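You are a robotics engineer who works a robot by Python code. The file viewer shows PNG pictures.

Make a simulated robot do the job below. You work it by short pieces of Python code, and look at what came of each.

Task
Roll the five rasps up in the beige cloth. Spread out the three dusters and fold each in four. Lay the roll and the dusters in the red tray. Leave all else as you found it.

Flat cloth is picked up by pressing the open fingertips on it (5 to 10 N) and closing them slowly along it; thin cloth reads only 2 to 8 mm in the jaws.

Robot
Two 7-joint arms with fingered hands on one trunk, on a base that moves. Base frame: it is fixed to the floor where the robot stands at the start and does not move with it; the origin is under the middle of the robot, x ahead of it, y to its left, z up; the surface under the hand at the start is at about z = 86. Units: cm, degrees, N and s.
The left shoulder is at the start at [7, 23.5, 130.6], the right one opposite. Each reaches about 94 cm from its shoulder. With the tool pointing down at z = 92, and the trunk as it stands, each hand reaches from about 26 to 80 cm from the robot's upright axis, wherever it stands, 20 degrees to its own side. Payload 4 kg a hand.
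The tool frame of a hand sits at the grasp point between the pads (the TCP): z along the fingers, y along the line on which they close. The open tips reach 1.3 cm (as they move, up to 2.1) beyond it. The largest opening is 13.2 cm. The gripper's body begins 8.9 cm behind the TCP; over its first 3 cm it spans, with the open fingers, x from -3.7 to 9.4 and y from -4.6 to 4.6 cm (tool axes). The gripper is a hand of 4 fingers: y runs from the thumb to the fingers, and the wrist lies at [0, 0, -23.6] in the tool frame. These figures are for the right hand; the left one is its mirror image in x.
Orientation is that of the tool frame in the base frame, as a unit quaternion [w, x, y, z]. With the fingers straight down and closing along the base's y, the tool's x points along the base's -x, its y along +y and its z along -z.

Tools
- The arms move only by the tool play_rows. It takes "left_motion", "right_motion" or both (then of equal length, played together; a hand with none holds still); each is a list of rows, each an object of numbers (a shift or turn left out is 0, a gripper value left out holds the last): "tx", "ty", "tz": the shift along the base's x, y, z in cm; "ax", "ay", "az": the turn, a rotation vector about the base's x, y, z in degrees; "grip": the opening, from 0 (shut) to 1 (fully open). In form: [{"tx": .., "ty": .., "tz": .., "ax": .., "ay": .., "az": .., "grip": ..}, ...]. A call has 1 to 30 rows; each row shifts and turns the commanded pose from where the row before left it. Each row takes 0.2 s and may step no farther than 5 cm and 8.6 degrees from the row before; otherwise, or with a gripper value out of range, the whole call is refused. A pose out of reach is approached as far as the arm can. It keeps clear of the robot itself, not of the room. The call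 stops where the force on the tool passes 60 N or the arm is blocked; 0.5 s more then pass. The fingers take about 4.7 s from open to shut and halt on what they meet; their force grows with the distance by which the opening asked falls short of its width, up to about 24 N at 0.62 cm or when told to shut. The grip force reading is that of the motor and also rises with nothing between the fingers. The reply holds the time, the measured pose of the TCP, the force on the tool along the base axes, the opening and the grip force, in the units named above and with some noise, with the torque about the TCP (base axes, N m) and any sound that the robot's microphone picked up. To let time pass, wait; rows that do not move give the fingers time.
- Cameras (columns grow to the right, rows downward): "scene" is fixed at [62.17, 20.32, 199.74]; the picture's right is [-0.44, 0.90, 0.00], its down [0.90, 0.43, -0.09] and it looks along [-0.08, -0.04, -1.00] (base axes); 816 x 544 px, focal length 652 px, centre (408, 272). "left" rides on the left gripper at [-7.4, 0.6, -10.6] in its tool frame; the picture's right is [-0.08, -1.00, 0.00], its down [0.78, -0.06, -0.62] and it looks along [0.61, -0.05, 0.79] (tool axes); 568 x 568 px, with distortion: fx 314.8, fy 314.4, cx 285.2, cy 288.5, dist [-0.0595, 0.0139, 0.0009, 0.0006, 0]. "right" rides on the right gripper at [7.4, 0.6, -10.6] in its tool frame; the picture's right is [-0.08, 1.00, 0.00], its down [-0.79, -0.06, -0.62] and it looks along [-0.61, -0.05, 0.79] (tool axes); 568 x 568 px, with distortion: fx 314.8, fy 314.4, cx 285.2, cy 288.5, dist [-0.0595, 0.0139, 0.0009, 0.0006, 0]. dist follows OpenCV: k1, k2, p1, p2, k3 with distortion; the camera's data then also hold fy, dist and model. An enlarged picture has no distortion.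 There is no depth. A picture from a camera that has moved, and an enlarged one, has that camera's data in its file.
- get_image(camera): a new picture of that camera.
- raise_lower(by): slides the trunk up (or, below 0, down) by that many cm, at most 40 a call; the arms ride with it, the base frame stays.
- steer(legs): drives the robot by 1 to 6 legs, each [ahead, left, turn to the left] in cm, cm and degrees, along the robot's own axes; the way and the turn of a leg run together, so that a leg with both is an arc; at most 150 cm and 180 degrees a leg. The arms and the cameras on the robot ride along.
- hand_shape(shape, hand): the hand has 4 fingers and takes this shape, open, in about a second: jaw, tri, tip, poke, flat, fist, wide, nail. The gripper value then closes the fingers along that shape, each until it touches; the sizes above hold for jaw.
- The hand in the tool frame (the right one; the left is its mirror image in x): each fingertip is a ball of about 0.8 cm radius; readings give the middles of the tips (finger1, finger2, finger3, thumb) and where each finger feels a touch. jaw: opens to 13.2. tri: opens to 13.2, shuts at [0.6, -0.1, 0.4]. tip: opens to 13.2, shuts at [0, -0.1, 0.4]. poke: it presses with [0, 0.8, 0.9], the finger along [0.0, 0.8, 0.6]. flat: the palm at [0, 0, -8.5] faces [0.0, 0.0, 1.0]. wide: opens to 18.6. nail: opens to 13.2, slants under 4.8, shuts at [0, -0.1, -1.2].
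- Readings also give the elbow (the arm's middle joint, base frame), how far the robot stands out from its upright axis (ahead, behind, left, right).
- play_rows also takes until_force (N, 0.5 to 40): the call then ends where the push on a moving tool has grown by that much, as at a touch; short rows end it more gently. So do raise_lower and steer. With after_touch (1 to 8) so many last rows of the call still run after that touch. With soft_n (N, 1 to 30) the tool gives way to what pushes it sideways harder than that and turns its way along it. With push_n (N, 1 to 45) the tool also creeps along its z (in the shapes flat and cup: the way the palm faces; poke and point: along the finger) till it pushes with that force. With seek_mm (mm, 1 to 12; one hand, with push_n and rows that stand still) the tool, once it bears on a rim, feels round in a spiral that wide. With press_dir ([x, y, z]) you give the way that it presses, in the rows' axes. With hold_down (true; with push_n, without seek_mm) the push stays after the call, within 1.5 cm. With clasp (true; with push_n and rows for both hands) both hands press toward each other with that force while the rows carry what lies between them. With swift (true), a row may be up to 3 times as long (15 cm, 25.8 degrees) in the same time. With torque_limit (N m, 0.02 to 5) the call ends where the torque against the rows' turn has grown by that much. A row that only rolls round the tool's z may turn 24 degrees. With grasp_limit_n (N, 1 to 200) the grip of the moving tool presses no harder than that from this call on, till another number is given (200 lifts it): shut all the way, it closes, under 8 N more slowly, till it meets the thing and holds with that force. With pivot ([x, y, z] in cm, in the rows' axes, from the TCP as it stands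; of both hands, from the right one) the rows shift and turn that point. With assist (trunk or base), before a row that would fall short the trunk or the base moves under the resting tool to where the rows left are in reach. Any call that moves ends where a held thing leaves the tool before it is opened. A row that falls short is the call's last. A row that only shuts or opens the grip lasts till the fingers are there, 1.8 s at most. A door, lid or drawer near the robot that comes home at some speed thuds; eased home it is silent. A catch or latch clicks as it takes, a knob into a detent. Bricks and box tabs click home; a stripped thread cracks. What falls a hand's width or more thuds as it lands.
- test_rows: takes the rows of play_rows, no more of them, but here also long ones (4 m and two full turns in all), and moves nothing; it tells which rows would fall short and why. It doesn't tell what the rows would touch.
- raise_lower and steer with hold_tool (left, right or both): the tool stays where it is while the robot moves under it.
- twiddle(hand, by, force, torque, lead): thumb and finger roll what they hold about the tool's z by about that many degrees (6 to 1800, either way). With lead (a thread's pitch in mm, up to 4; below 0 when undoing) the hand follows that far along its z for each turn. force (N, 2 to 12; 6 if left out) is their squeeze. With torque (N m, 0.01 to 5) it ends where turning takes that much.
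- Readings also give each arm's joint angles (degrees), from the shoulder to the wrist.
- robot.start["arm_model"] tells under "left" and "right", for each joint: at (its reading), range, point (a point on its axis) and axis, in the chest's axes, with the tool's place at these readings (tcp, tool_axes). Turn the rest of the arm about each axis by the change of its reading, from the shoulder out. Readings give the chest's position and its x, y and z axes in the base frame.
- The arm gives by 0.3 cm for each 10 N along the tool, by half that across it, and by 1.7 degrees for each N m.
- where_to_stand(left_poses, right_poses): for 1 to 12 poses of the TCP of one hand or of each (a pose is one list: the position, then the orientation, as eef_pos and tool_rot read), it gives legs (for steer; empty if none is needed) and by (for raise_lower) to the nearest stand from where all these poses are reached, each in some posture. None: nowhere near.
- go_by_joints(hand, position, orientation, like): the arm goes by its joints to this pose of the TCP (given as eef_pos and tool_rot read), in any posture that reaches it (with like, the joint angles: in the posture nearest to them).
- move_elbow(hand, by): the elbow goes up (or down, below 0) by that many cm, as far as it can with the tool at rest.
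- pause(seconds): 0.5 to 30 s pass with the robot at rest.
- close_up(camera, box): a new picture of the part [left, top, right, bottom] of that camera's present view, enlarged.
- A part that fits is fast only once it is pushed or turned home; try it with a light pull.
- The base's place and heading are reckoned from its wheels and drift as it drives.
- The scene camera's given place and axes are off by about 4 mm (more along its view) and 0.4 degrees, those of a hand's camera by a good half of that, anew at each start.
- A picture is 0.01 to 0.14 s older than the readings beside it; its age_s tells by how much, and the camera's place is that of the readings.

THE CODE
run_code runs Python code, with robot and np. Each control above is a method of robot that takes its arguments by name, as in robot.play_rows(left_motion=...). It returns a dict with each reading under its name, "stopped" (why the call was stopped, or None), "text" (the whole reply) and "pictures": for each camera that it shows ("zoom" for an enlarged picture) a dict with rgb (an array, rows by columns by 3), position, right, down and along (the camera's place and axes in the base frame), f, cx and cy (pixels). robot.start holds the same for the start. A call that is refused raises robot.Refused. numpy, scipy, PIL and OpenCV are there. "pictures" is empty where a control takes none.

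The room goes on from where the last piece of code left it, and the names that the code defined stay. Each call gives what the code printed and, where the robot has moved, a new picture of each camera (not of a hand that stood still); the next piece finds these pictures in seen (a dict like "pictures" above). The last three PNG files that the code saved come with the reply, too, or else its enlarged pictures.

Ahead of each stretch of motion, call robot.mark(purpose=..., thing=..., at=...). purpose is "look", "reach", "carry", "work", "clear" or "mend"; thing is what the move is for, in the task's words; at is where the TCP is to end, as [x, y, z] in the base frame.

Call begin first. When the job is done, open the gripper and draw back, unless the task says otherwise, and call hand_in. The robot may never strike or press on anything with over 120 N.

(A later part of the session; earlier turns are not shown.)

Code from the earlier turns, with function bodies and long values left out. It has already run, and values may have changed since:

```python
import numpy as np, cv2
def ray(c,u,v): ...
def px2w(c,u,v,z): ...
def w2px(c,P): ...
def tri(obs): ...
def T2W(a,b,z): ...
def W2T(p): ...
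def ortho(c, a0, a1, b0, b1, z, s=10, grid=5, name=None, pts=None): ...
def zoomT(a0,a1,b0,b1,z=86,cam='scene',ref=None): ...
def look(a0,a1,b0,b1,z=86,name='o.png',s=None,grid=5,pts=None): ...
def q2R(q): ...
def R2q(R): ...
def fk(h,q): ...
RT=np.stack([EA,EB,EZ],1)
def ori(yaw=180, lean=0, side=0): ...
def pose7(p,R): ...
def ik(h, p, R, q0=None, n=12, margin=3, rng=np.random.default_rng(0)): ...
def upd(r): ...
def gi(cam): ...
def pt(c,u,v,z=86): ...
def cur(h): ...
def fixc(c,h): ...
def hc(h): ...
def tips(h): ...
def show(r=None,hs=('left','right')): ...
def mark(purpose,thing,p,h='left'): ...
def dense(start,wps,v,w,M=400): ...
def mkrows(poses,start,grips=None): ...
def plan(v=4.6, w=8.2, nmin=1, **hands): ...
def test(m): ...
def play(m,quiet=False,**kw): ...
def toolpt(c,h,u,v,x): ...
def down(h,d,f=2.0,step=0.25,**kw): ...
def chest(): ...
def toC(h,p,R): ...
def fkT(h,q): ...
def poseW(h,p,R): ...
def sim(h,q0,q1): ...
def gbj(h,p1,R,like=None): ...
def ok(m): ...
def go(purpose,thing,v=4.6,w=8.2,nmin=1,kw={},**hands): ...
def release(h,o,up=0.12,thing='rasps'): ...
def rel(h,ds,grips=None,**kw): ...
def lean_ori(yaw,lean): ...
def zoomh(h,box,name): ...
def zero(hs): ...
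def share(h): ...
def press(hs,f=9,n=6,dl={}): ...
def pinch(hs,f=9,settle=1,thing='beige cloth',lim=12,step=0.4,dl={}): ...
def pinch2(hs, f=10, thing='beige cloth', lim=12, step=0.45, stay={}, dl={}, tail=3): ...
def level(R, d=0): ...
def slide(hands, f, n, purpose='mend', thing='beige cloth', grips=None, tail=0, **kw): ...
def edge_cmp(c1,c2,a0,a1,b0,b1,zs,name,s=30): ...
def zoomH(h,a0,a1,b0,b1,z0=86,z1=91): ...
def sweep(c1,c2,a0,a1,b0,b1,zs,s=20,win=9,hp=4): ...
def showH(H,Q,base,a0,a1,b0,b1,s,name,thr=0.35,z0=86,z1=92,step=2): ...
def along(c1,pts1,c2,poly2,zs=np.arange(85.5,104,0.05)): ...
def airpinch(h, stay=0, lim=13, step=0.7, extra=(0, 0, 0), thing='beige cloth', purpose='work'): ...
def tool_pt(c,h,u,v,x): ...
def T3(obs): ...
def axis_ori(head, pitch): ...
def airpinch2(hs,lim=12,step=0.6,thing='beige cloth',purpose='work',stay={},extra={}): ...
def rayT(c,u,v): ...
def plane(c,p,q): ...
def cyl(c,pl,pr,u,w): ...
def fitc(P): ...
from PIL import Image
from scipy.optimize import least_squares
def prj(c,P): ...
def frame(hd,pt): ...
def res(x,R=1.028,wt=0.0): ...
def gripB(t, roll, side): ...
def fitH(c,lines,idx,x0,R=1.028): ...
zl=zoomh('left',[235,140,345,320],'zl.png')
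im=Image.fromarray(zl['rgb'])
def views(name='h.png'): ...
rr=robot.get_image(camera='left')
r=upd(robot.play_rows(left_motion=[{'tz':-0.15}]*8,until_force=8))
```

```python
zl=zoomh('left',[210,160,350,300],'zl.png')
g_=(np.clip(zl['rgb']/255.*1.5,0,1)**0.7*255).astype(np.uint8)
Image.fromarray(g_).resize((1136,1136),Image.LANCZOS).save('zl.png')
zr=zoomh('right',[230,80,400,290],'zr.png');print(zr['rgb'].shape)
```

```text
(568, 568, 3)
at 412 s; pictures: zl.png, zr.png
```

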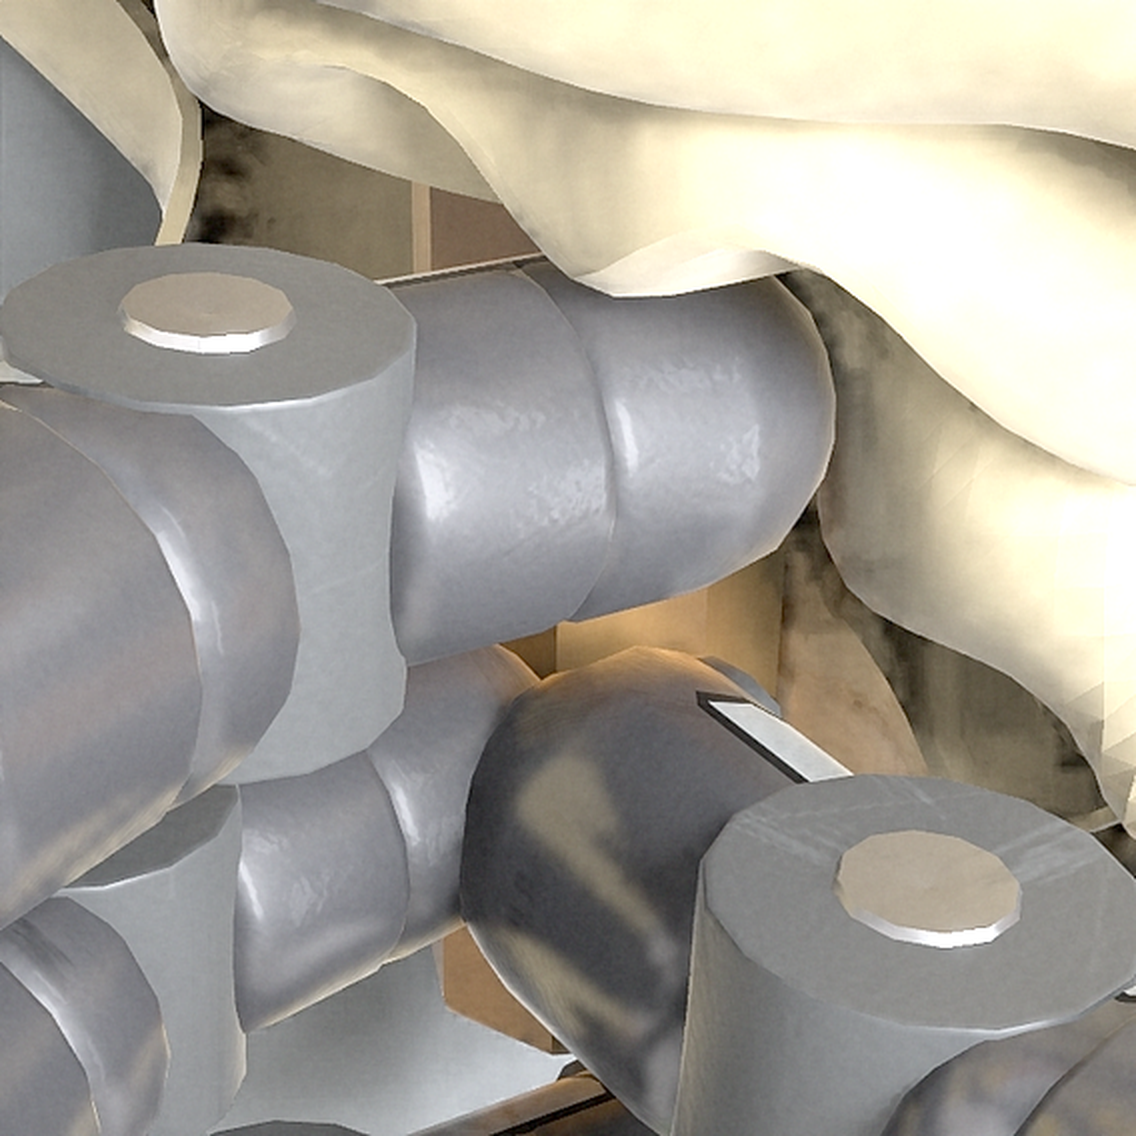

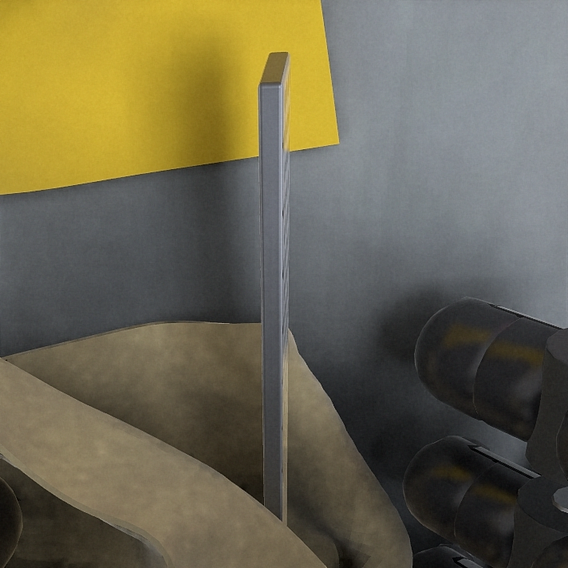

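```python
def res(x,R=1.028):
    p=x[:3];d,e1,e2=frame(x[3],x[4]);out=[]
    V=lambda i,t:p+d*t+R*(np.cos(x[5]+np.radians(45*i))*e2-np.sin(x[5]+np.radians(45*i))*e1)
    def ln(i,pt):
        A,B=prj(zl,[V(i,0),V(i,5)]);t=(B-A)/np.linalg.norm(B-A);return (np.array(pt)/2-A)@np.array([-t[1],t[0]])
    out+=list(prj(zl,[V(-2,0)])[0]-np.array([443,1005])/2)+list(prj(zl,[V(-1,0)])[0]-np.array([552,1052])/2)
    out+=[ln(-1,(555,640)),ln(0,(707,620)),ln(1,(783,600)),ln(-2,(420,230))*0.3]
    out+=[(prj(zr,[p+d*20.6])[0][0]-275)*0.05,(prj(zr,[p+d*20.6+[0,0.9,0]])[0][1]-67)*0.05]
    return np.array(out)
f=least_squares(res,[70.5,12.3,87,-0.2,0.1,0]);x=f.x;d,e1,e2=frame(x[3],x[4])
print(np.round(x[:3],2),np.round(np.degrees(x[3:]),1),np.round(f.fun,1),'tip',np.round(x[:3]+20.6*d,2))
for q in tips('left'): w_=q-x[:3];print(np.round([w_@d,w_@e1,w_@e2],2))
for z_ in (88,89,90,91): print(z_,np.round(W2T(px2w(zr,271,82,z_)),2),np.round(W2T(px2w(zr,280,53,z_-1.6)),2),np.round(W2T(px2w(zr,274,500,z_-0.6)),2))
```

```text
[70.45 12.52 87.09] [-8.9  2.7 12.4] [-0.1  0.4 -0.2 -0.3 -0.4  0.6 -0.1 -1.2 -1.4 -0.9] tip [67.26 -7.81 88.07]
[3.79 0.36 1.65]
[1.55 1.15 0.81]
[-0.86  0.25  1.51]
[1.47 0.2  1.71]
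88 [67.23 -6.58 88.  ] [66.95 -6.63 86.4 ] [68.1  -0.82 87.4 ]
89 [67.3  -6.73 89.  ] [67.04 -6.75 87.4 ] [68.09 -1.49 88.4 ]
90 [67.37 -6.87 90.  ] [67.12 -6.87 88.4 ] [68.08 -2.16 89.4 ]
91 [67.44 -7.02 91.  ] [67.21 -7.   89.4 ] [68.07 -2.82 90.4 ]
at 412 s; pictures: none, as the robot has not moved
```

```python
dB=d.copy();dB[2]=0;dB/=np.linalg.norm(dB)
mark('mend','rasp stuck in the cloth',cur('left')[0]-dB*0.7,'left')
w_=RT@(-dB)
rows=[{'tz':0}]*5+[dict(tx=float(w_[0]*0.35),ty=float(w_[1]*0.35))]*2
r=upd(robot.play_rows(left_motion=rows,push_n=12,press_dir=[0,0,-1],hold_down=True));show(r)
print(r['left_fingertips']);print(np.round(tips('left'),2))
l_,r_=views();zr=zoomh('right',[230,80,400,290],'zr.png')
```

```text
t 414.5 stopped None chest [ 12.89  10.84 130.65]
  left T [70.89 11.63 88.84] y [ 0.91 -0.22 -0.34] z [-0.36 -0.05 -0.93] F [-1.71 -1.54 11.  ] open 0.0 gf 13.7 q [  91.  -14. -144.   38.  -61.   60.  136.]
  right T [69.24 -0.77 87.66] y [-0.99  0.14  0.03] z [-0.03 -0.   -1.  ] F [-1.89 -0.57 13.4 ] open 6.43 gf 0.0 q [  97.   14. -124.   82.  -60.   13.  -13.]
  >> left_still pressing with: 12 | left_touch: [-, -, -, [0.23, -0.02, 1.02]] | right_still pressing with: 14 | left joints allow a turn about the tool's z of: [310.0, -50.0]
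[[-2.35, -0.06, 0.16], [-0.05, 0.88, 0.77], [2.35, -0.43, 0.2], [0.03, -0.13, 0.23]]
[[70.35  9.34 89.  ]
 [71.41 11.35 87.83]
 [70.86 14.01 88.51]
 [70.7  11.68 88.67]]
at 416 s; pictures: scene, left, h.png, zr.png
```

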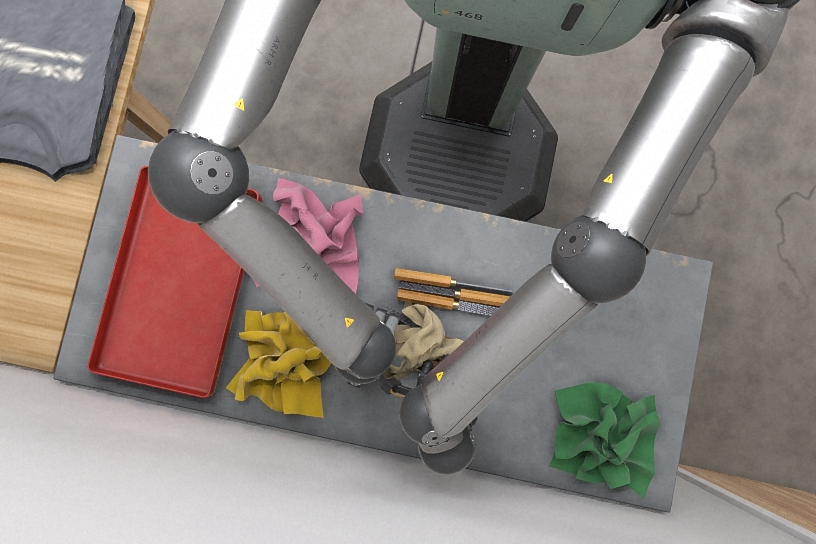

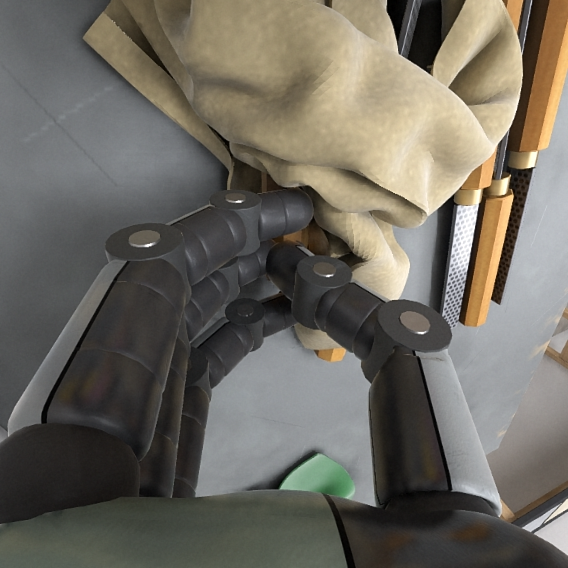

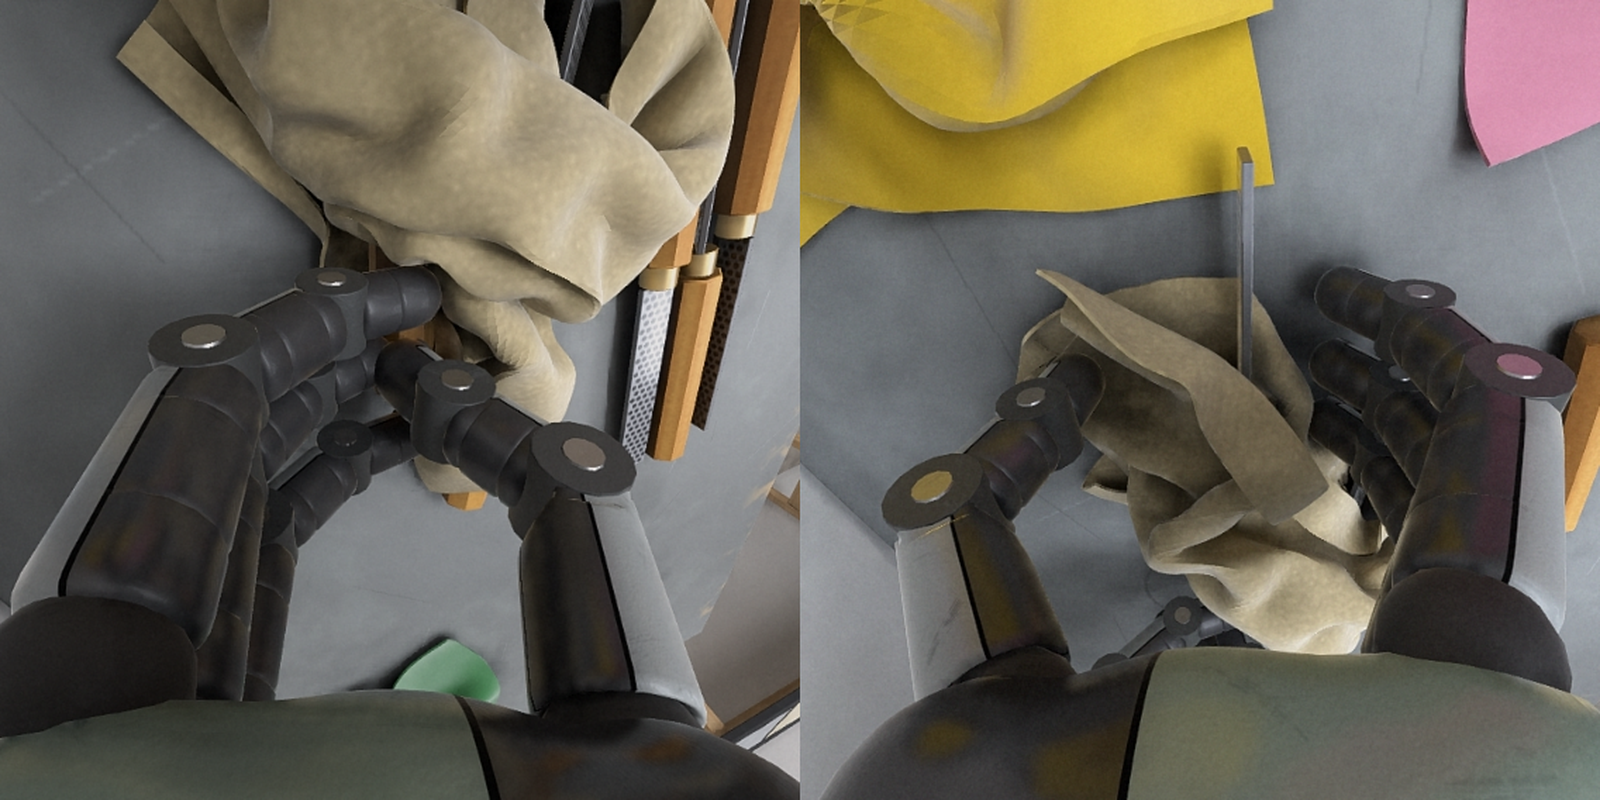

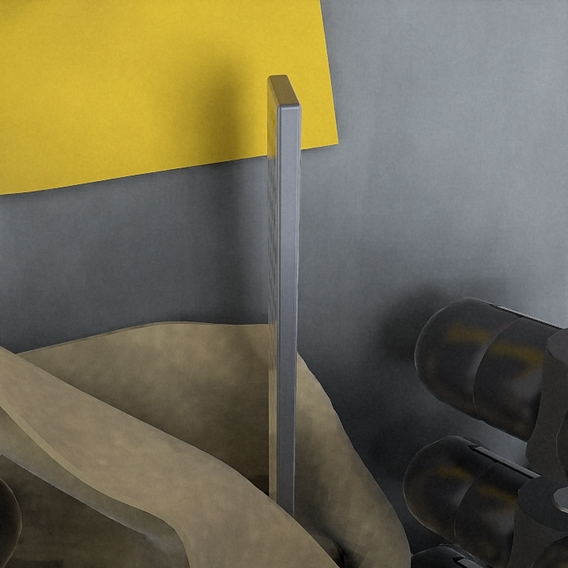

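```python
mark('mend','rasp stuck in the cloth',cur('left')[0]-dB*1.6,'left')
rows=[dict(tx=float(w_[0]*0.4),ty=float(w_[1]*0.4))]*4
r=upd(robot.play_rows(left_motion=rows,push_n=12,press_dir=[0,0,-1],hold_down=True));show(r)
print(r['left_fingertips']);print(np.round(tips('left'),2))
l_,r_=views();zr=zoomh('right',[230,80,400,290],'zr.png')
```

```text
t 417.0 stopped None chest [ 12.94  10.86 130.62]
  left T [71.25 13.27 88.72] y [ 0.92 -0.22 -0.34] z [-0.36 -0.05 -0.93] F [ 0.62 -1.69  8.5 ] open 0.0 gf 4.9 q [  91.  -12. -144.   40.  -61.   59.  134.]
  right T [69.26 -0.78 87.65] y [-0.99  0.14  0.03] z [-0.03 -0.   -1.  ] F [-2.42 -0.65 14.2 ] open 6.41 gf 0.1 q [  97.   14. -124.   82.  -60.   13.  -13.]
  >> left_still pressing with: 12 | left_touch: [[-1.73, 0.02, 1.23], -, -, [0.36, -0.16, 1.08]] | right_still pressing with: 14 | left joints allow a turn about the tool's z of: [310.0, -50.0]
[[-2.4, 0.23, 0.37], [0.14, 1.04, 0.69], [2.27, 0.02, 0.44], [-0.04, -0.32, 0.24]]
[[70.89 10.87 88.59]
 [71.98 13.15 87.71]
 [71.53 15.46 88.03]
 [70.86 13.29 88.61]]
at 418 s; pictures: scene, left, h.png, zr.png
```

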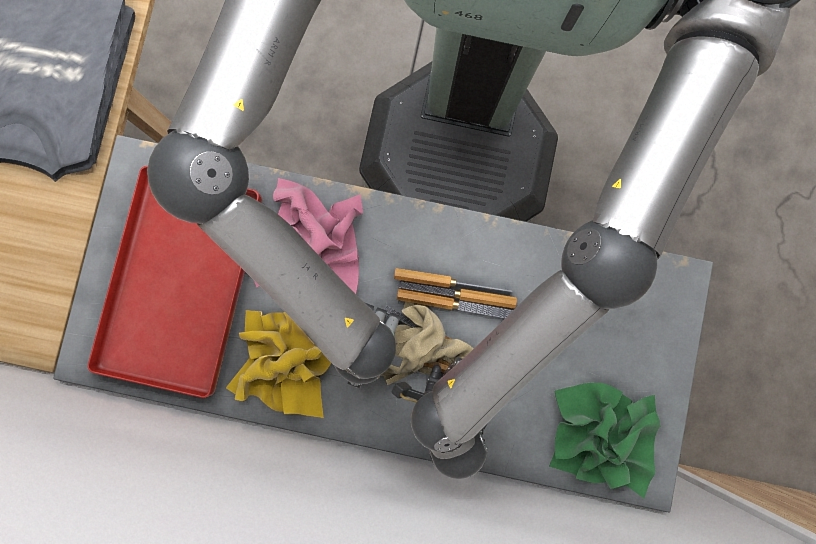

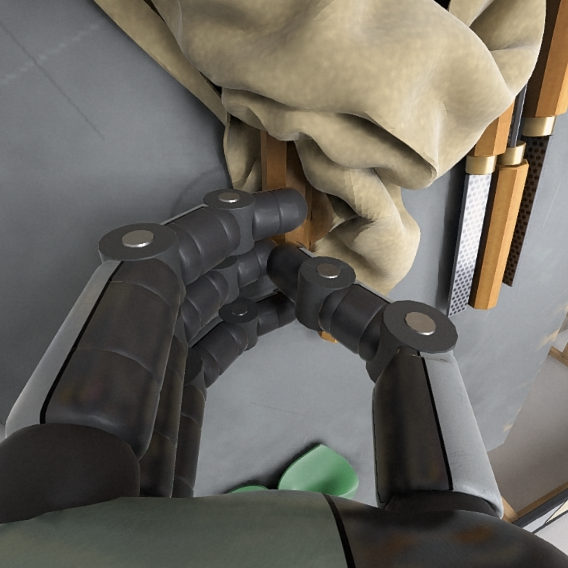

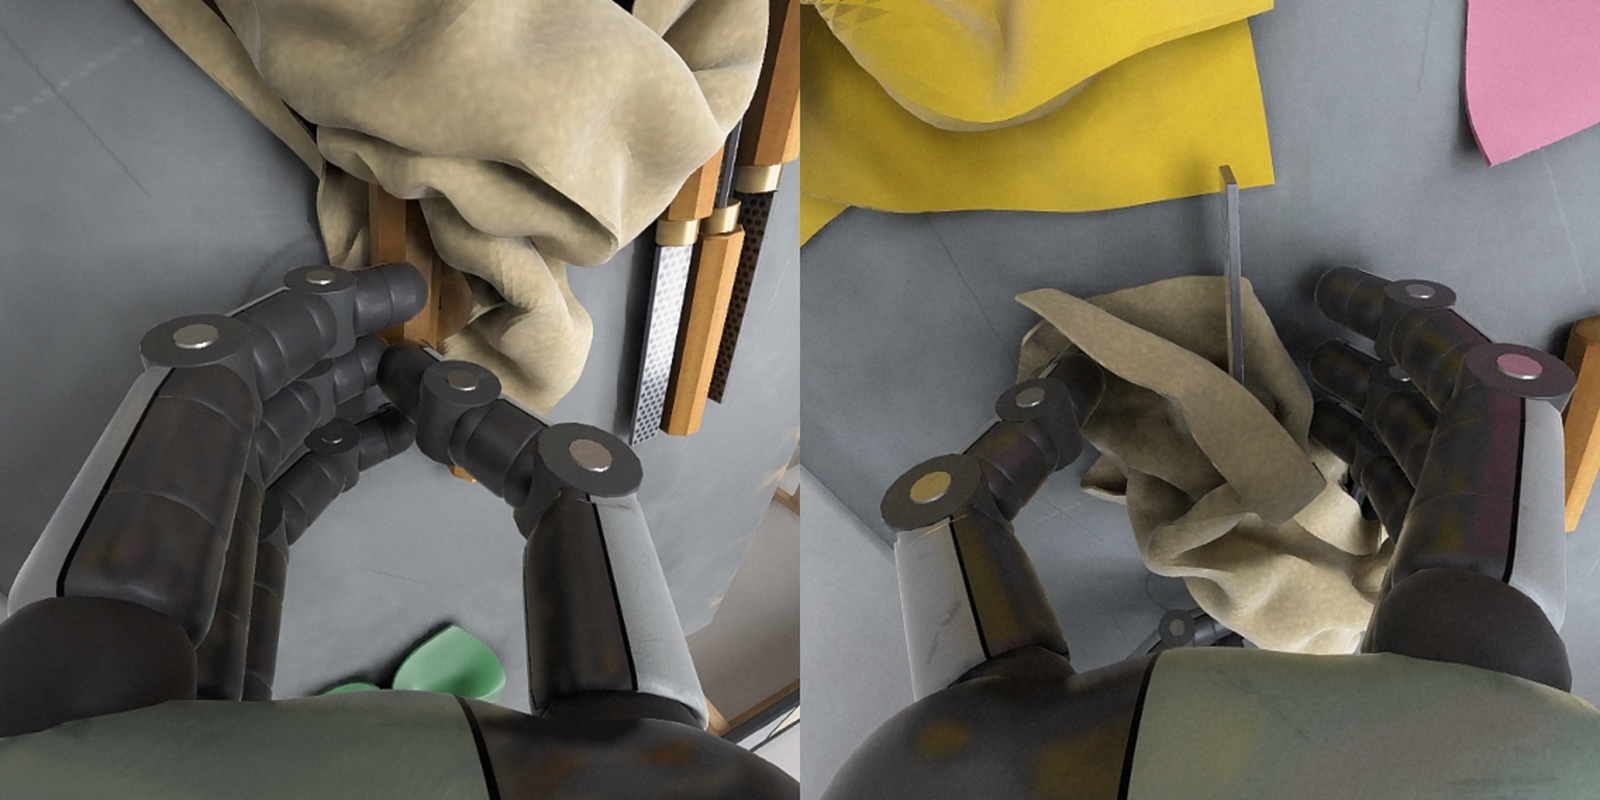

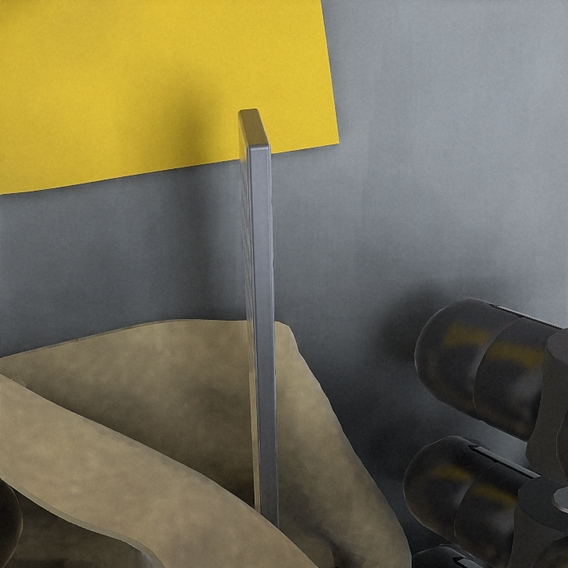

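```python
for z_ in (87.8,88.3,88.8,89.3):
    A1=W2T(px2w(zr,248,147,z_));A2=W2T(px2w(zr,270,146,z_));B1=W2T(px2w(zr,239,110,z_-1.6));B2=W2T(px2w(zr,257,109,z_-1.6))
    print(z_,np.round((A1+A2)/2,2),round(np.linalg.norm(A1-A2),3),np.round((B1+B2)/2,2),round(np.linalg.norm(B1-B2),3),np.round(W2T(px2w(zr,268,520,z_-0.3)),2))
print([np.round(W2T(px2w(zr,u_,v_,86.4)),2) for u_,v_ in((180,320),(288,324),(330,400),(410,540),(339,144),(0,194))])
print(np.round(tips('right'),2))
look(58,80,-12,18,87,'o.png')
```

```text
87.8 [67.45 -5.93 87.8 ] 0.256 [67.43 -6.07 86.2 ] 0.235 [68.25 -0.51 87.5 ]
88.3 [67.47 -6.03 88.3 ] 0.243 [67.45 -6.15 86.7 ] 0.225 [68.24 -0.86 88.  ]
88.8 [67.5  -6.14 88.8 ] 0.231 [67.48 -6.24 87.2 ] 0.216 [68.22 -1.21 88.5 ]
89.3 [67.52 -6.24 89.3 ] 0.219 [67.5  -6.32 87.7 ] 0.206 [68.21 -1.56 89.  ]
[array([68.94, -3.61, 86.4 ]), array([67.38, -3.18, 86.4 ]), array([66.93, -1.79, 86.4 ]), array([65.86,  1.3 , 86.4 ]), array([66.35, -5.44, 86.4 ]), array([70.89, -5.86, 86.4 ])]
[[64.99 -2.53 87.32]
 [65.28 -0.19 87.28]
 [65.62  2.08 87.26]
 [73.44 -1.39 87.16]]
at 418 s; pictures: o.png
```

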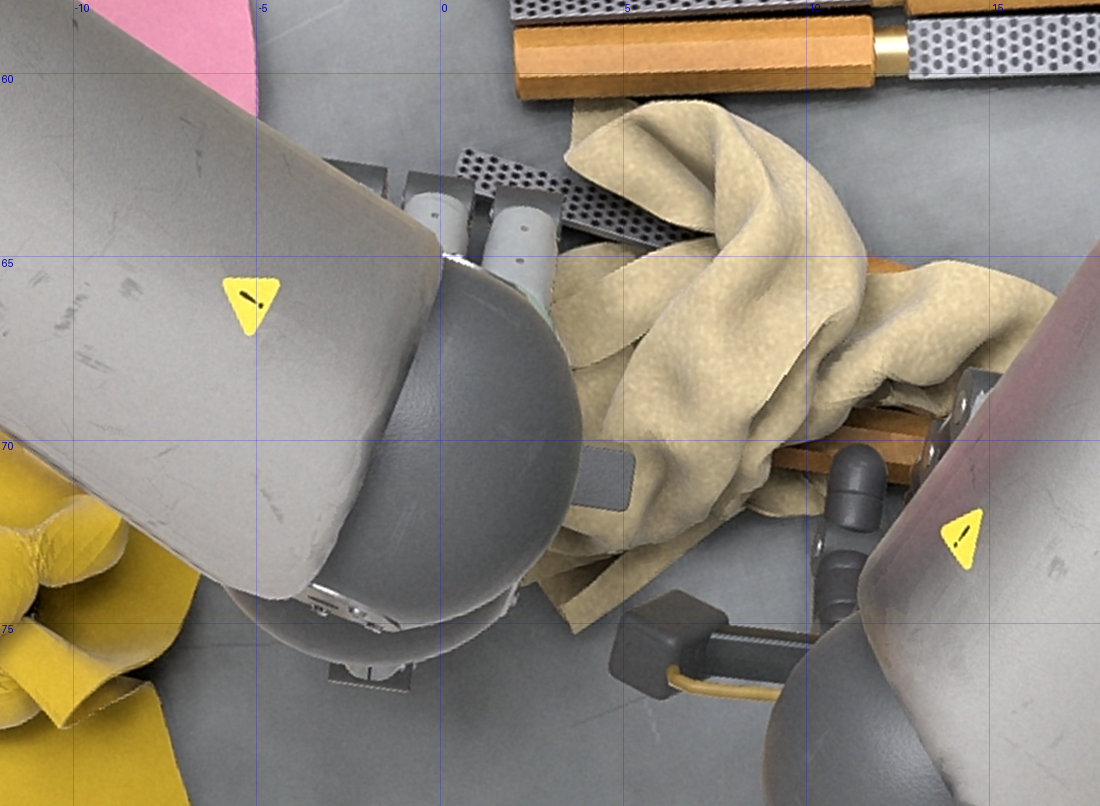

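```python
p0,R0=cur('right');R=ori(172,0,4)
go('mend','rasp stuck in the cloth',v=1.8,right=[(p0+[0.3,-0.1,1.5],R0,6.4),(p0+[0.2,-1.5,3.2],R0,5.5),(np.array([68.0,-5.0,90.2]),R,3.0),(np.array([67.75,-4.9,88.0]),R,2.2)])
l_,r_=views();zr=zoomh('right',[180,130,400,350],'zr.png')
```

```text
t 419.6 stopped None chest [ 12.98  10.82 130.64]
  right T [67.63 -5.01 87.56] y [-0.99  0.14  0.03] z [-0.02  0.07 -1.  ] F [-0.95 -0.08  3.7 ] open 2.58 gf 9.2 q [  97.   25. -123.   90.  -56.    9.  -16.]
  >> left_still pressing with: 12 | left_touch: [[-1.86, -0.04, 1.21], -, -, [0.38, -0.11, 1.11]] | right_touch: [[2.85, 1.96, 1.41], -, -, [0.57, -2.52, 1.39]] | right joints allow a turn about the tool's z of: [200.0, -160.0]
at 421 s; pictures: scene, right, h.png, zr.png
```

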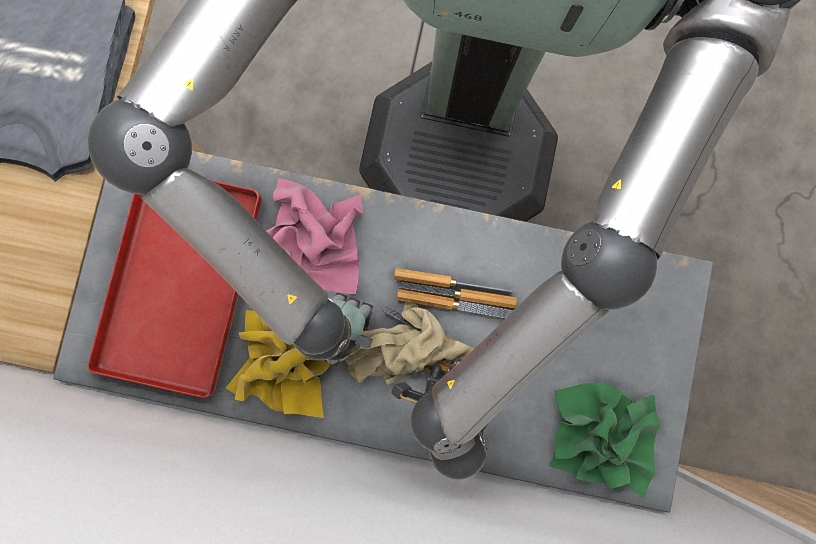

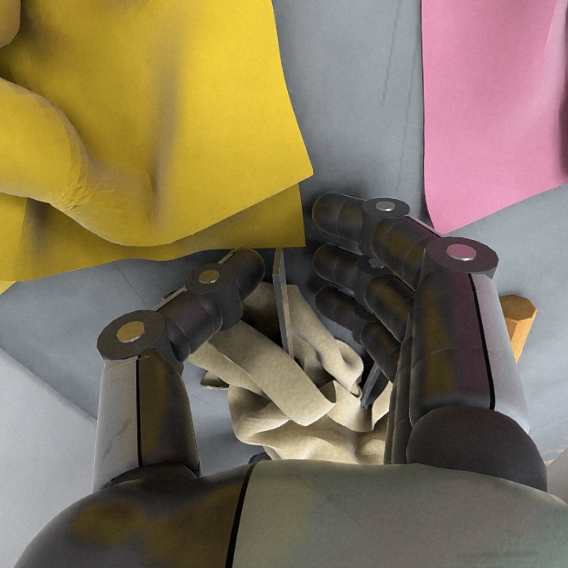

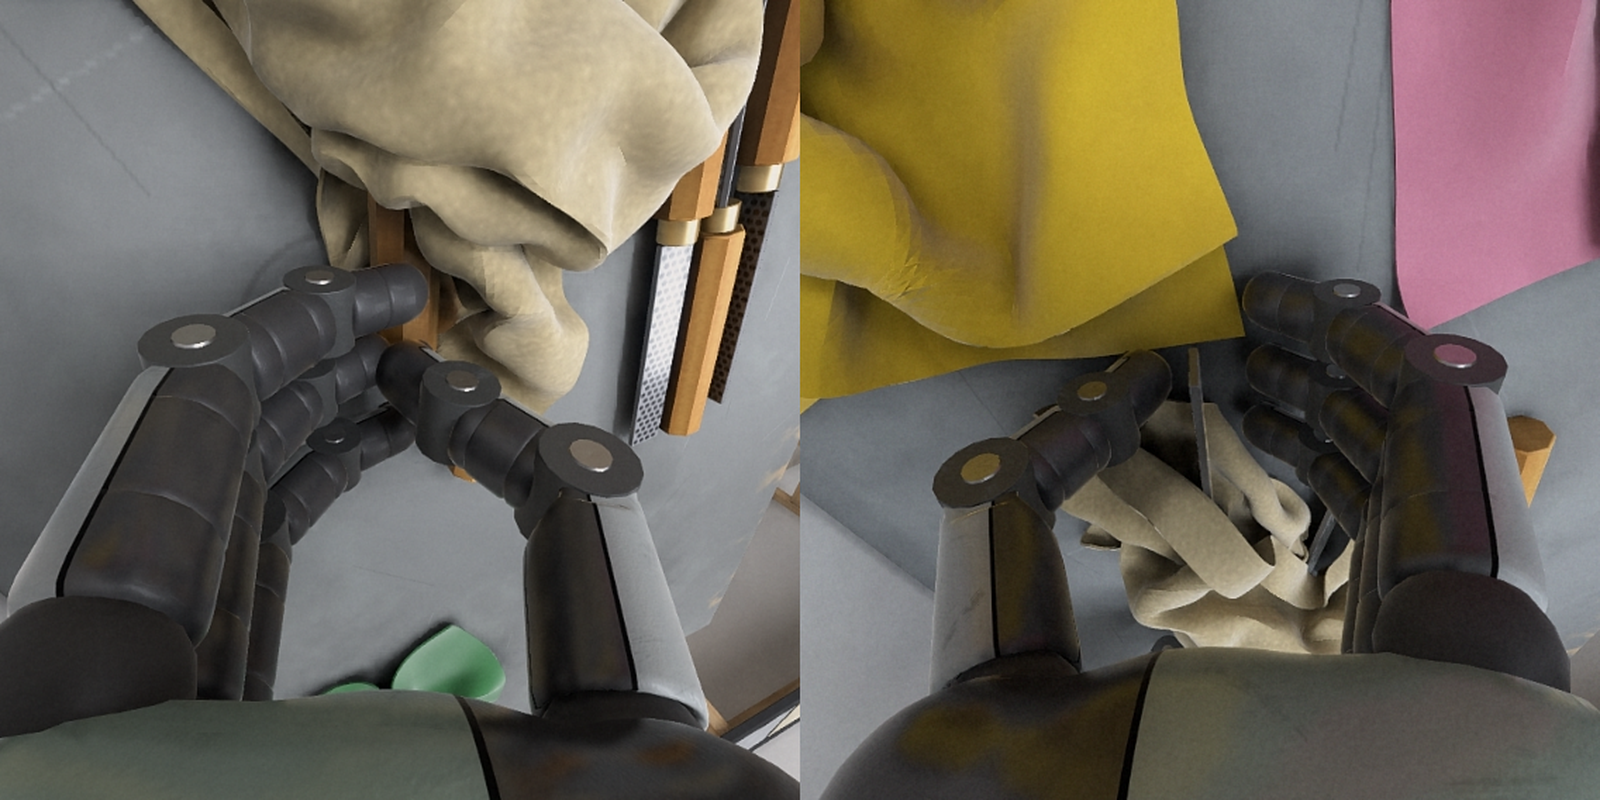

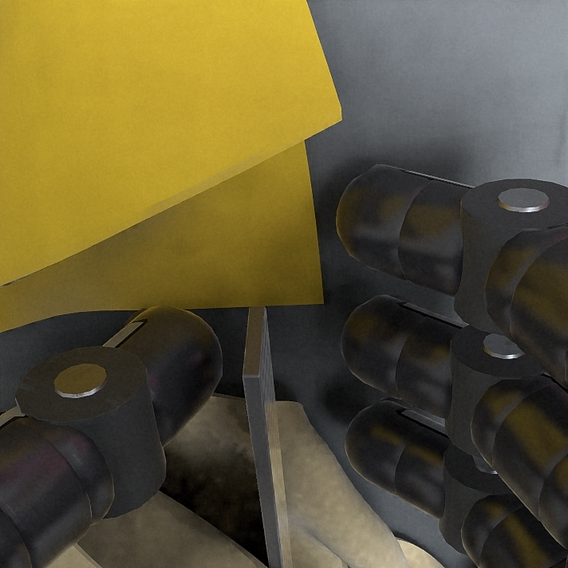

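```python
for z_ in (87.8,88.3,88.8,89.3):
    print(z_,np.round(W2T(px2w(zr,252,377,z_)),2),np.round(W2T(px2w(zr,257,307,z_-1.6)),2),np.round(W2T(px2w(zr,275,565,z_-0.2)),2))
print(np.round(tips('right'),2));print([np.round(W2T(px2w(zr,u_,v_,86.4)),2) for u_,v_ in((302,403),(350,480),(400,540))])
```

```text
87.8 [67.97 -5.24 87.8 ] [67.8  -5.45 86.2 ] [68.69 -0.1  87.6 ]
88.3 [67.88 -5.65 88.3 ] [67.74 -5.79 86.7 ] [68.57 -0.76 88.1 ]
88.8 [67.8  -6.05 88.8 ] [67.67 -6.13 87.2 ] [68.45 -1.41 88.6 ]
89.3 [67.71 -6.46 89.3 ] [67.6  -6.47 87.7 ] [68.33 -2.06 89.1 ]
[[65.2  -6.98 87.  ]
 [65.57 -4.74 87.12]
 [65.95 -2.43 87.35]
 [69.81 -5.25 87.19]]
[array([67.44, -3.27, 86.4 ]), array([66.88, -0.94, 86.4 ]), array([66.08,  1.3 , 86.4 ])]
at 421 s; pictures: none, as the robot has not moved
```

```python
mark('mend','rasp stuck in the cloth',[67.85,-4.85,88.45],'right')
r=rel('right',[(0.15,0.1,0.5),(0.1,0.1,0.35),(0,0,0),(0,0,0),(0,0,0),(0,0,0),(0,0,0)],[2.2,1.4,0,0,0,0,0],grasp_limit_n=20)
print(r['right_fingertips']);print(np.round(tips('right'),2))
l_,r_=views()
```

```text
t 421.6 stopped stopped in row 1 (right hand): the held thing left the tool; the commanded pose is now the measured one chest [ 13.11  10.8  130.64]
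  right T [67.76 -5.   87.79] y [-0.99  0.14  0.03] z [-0.02  0.08 -1.  ] F [-0.77 -0.22  0.4 ] open 2.14 gf 0.0 q [  98.   25. -123.   91.  -56.    9.  -16.]
  >> left_still pressing with: 12 | left_touch: [[-1.8, -0.25, 1.2], -, -, [0.25, 0.3, 0.9]] | right joints allow a turn about the tool's z of: [200.0, -160.0] | stopped in row 1 (right hand): the held thing left the tool; the commanded pose is now the measured one
[[2.22, 2.03, 0.69], [-0.01, 1.9, 0.55], [-2.33, 1.9, 0.44], [0.04, -2.15, 0.45]]
[[65.43 -6.87 87.  ]
 [65.87 -4.69 87.3 ]
 [66.2  -2.41 87.58]
 [69.88 -5.3  87.27]]
at 422 s; pictures: scene, h.png
```

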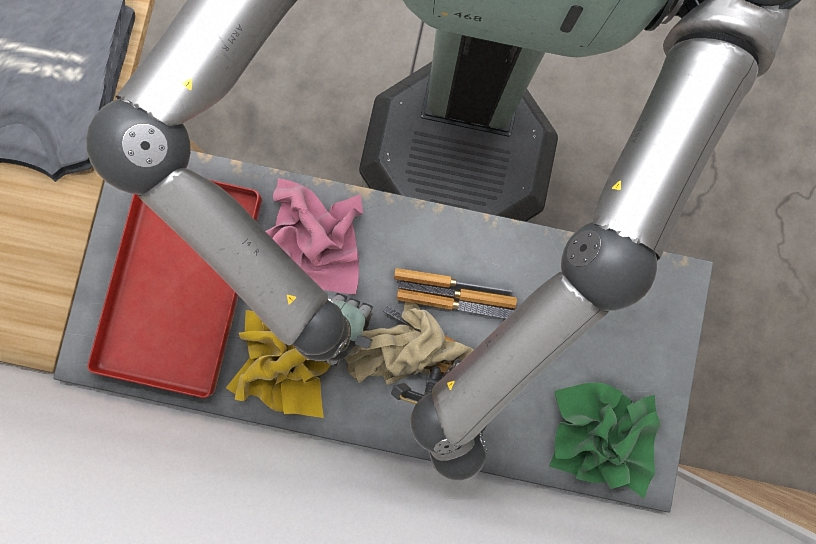

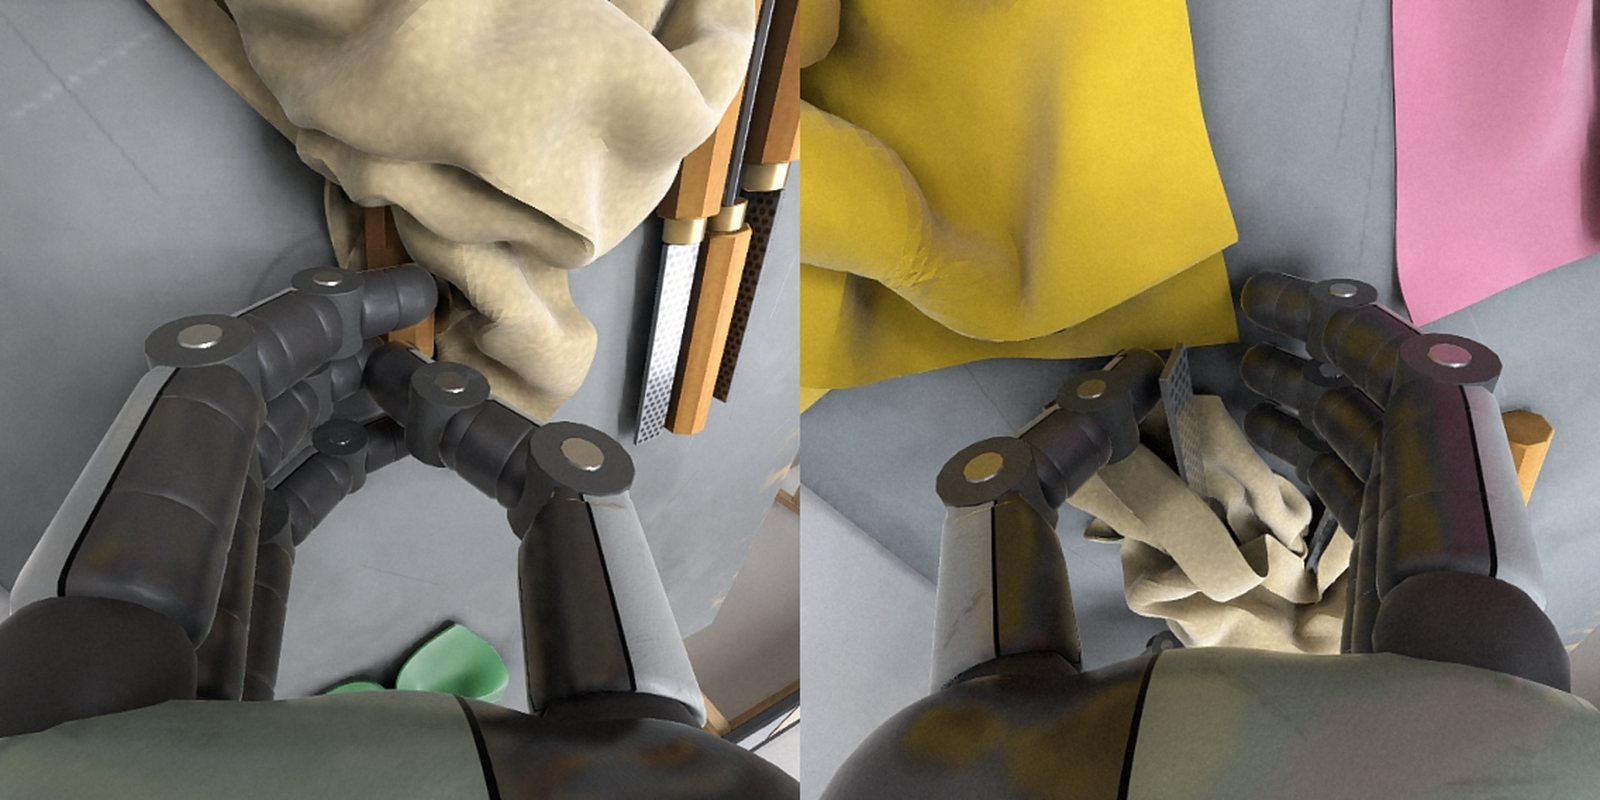

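```python
mark('mend','rasp stuck in the cloth',[68.1,-4.85,88.45],'right')
r=rel('right',[(0.4,0.12,0.65),(0,0,0),(0,0,0),(0,0,0),(0,0,0),(0,0,0),(0,0,0)],[2.0,1.3,0,0,0,0,0],grasp_limit_n=20)
print(r['right_fingertips']);print(np.round(tips('right'),2))
l_,r_=views()
```

```text
t 425.4 stopped None chest [ 13.04  10.75 130.64]
  right T [68.16 -4.9  88.38] y [-0.99  0.13  0.03] z [-0.02  0.08 -1.  ] F [-1.34 -2.56  0.8 ] open 0.61 gf 20.1 q [  98.   25. -123.   90.  -57.   10.  -17.]
  >> left_mean force: [0.45, 0.09, 12.11] | left_still pressing with: 12 | left_touch: [-, -, -, [0.27, 0.2, 0.88]] | right_mean force: [-0.86, -0.76, 0.57] | right_touch: [-, [0.04, 0.46, 0.49], [-2.3, 0.42, 0.5], [-0.01, 0.05, -0.1]] | right joints allow a turn about the tool's z of: [200.0, -160.0]
[[2.31, 0.21, 0.08], [0.04, 1.04, 0.43], [-2.3, 0.85, 0.36], [0.06, -0.58, -0.06]]
[[67.64 -7.15 88.14]
 [67.11 -4.77 87.98]
 [67.62 -2.49 88.22]
 [68.73 -5.05 88.42]]
at 425 s; pictures: scene, right, h.png
```

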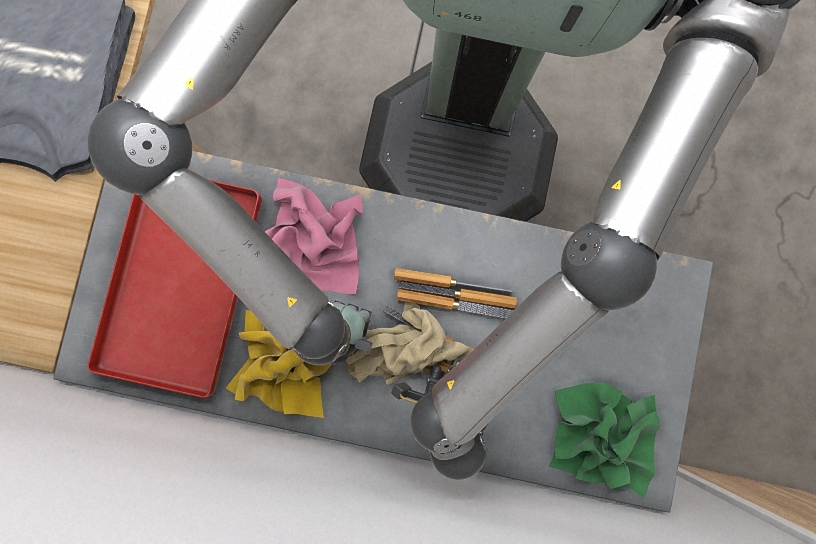

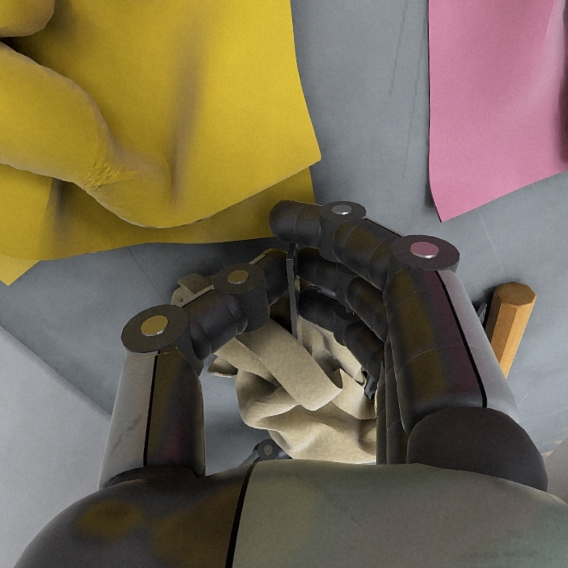

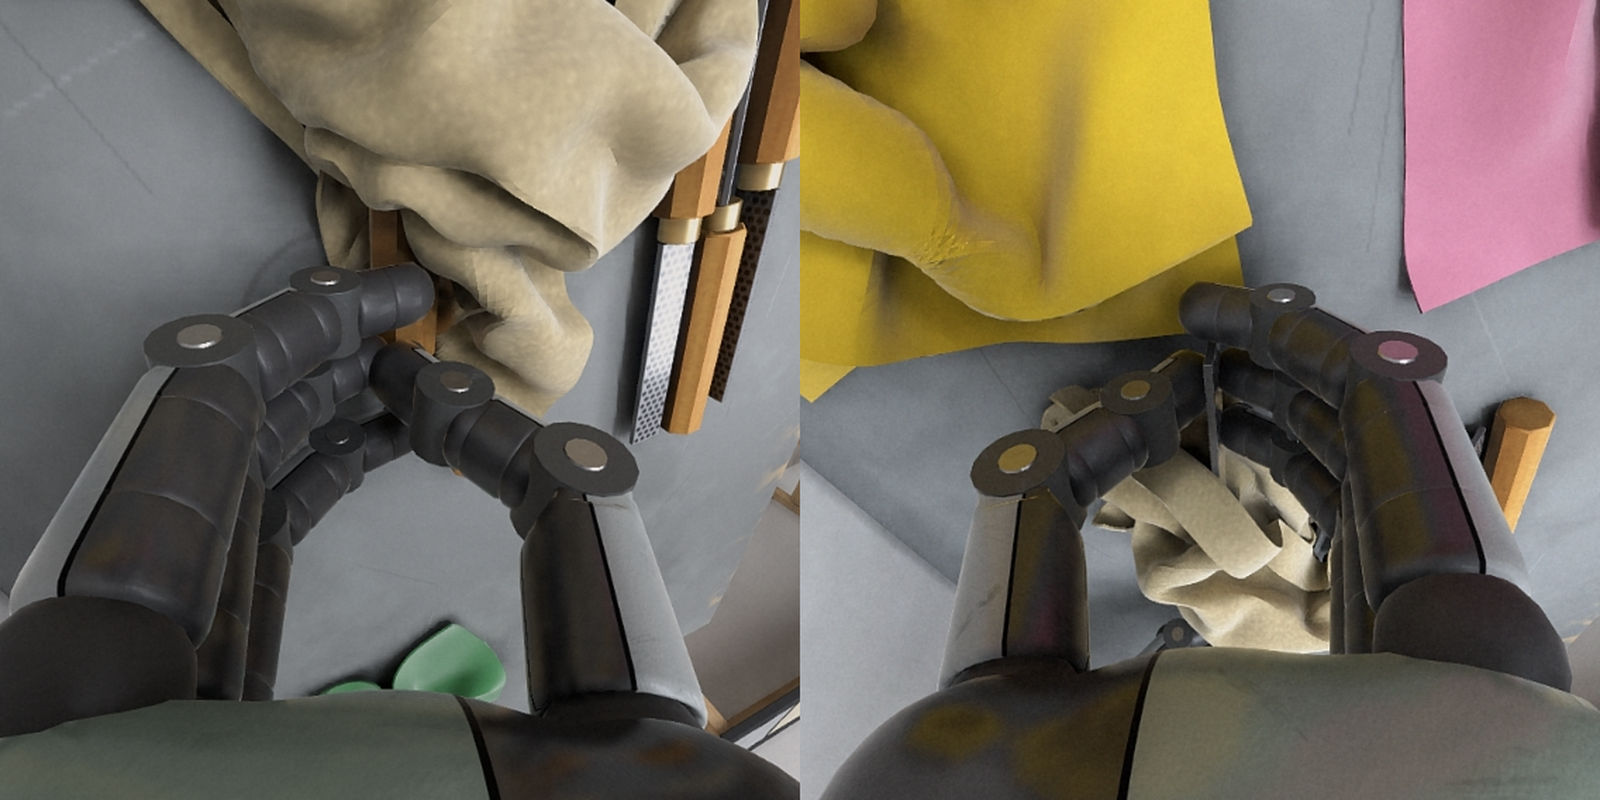

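```python
p0,R0=cur('left');R=ori(352,-8,-14)
go('mend','beige cloth',v=2.5,left=[(p0+[0,0.2,2.0],R0,3.0),(np.array([69.8,12.0,93.5]),R,6.5),(np.array([69.0,9.5,94.0]),R,7.0)])
look(58,80,-6,22,88,'o.png');l_,r_=views()
```

```text
t 427.1 stopped None chest [ 13.18  10.89 130.65]
  left T [68.87  9.6  93.49] y [ 0.98 -0.15 -0.1 ] z [-0.14 -0.24 -0.96] F [-0.6  -0.37  0.  ] open 5.2 gf 0.1 q [  96.   13. -113.   78.  -60.   23.  150.]
  >> right_touch: [-, [0.16, 0.66, 0.42], [-2.1, 0.06, 0.2], [-0.21, 0.42, 0.23]] | left joints allow a turn about the tool's z of: [340.0, -30.0]
at 428 s; pictures: scene, right, left, o.png, h.png
```

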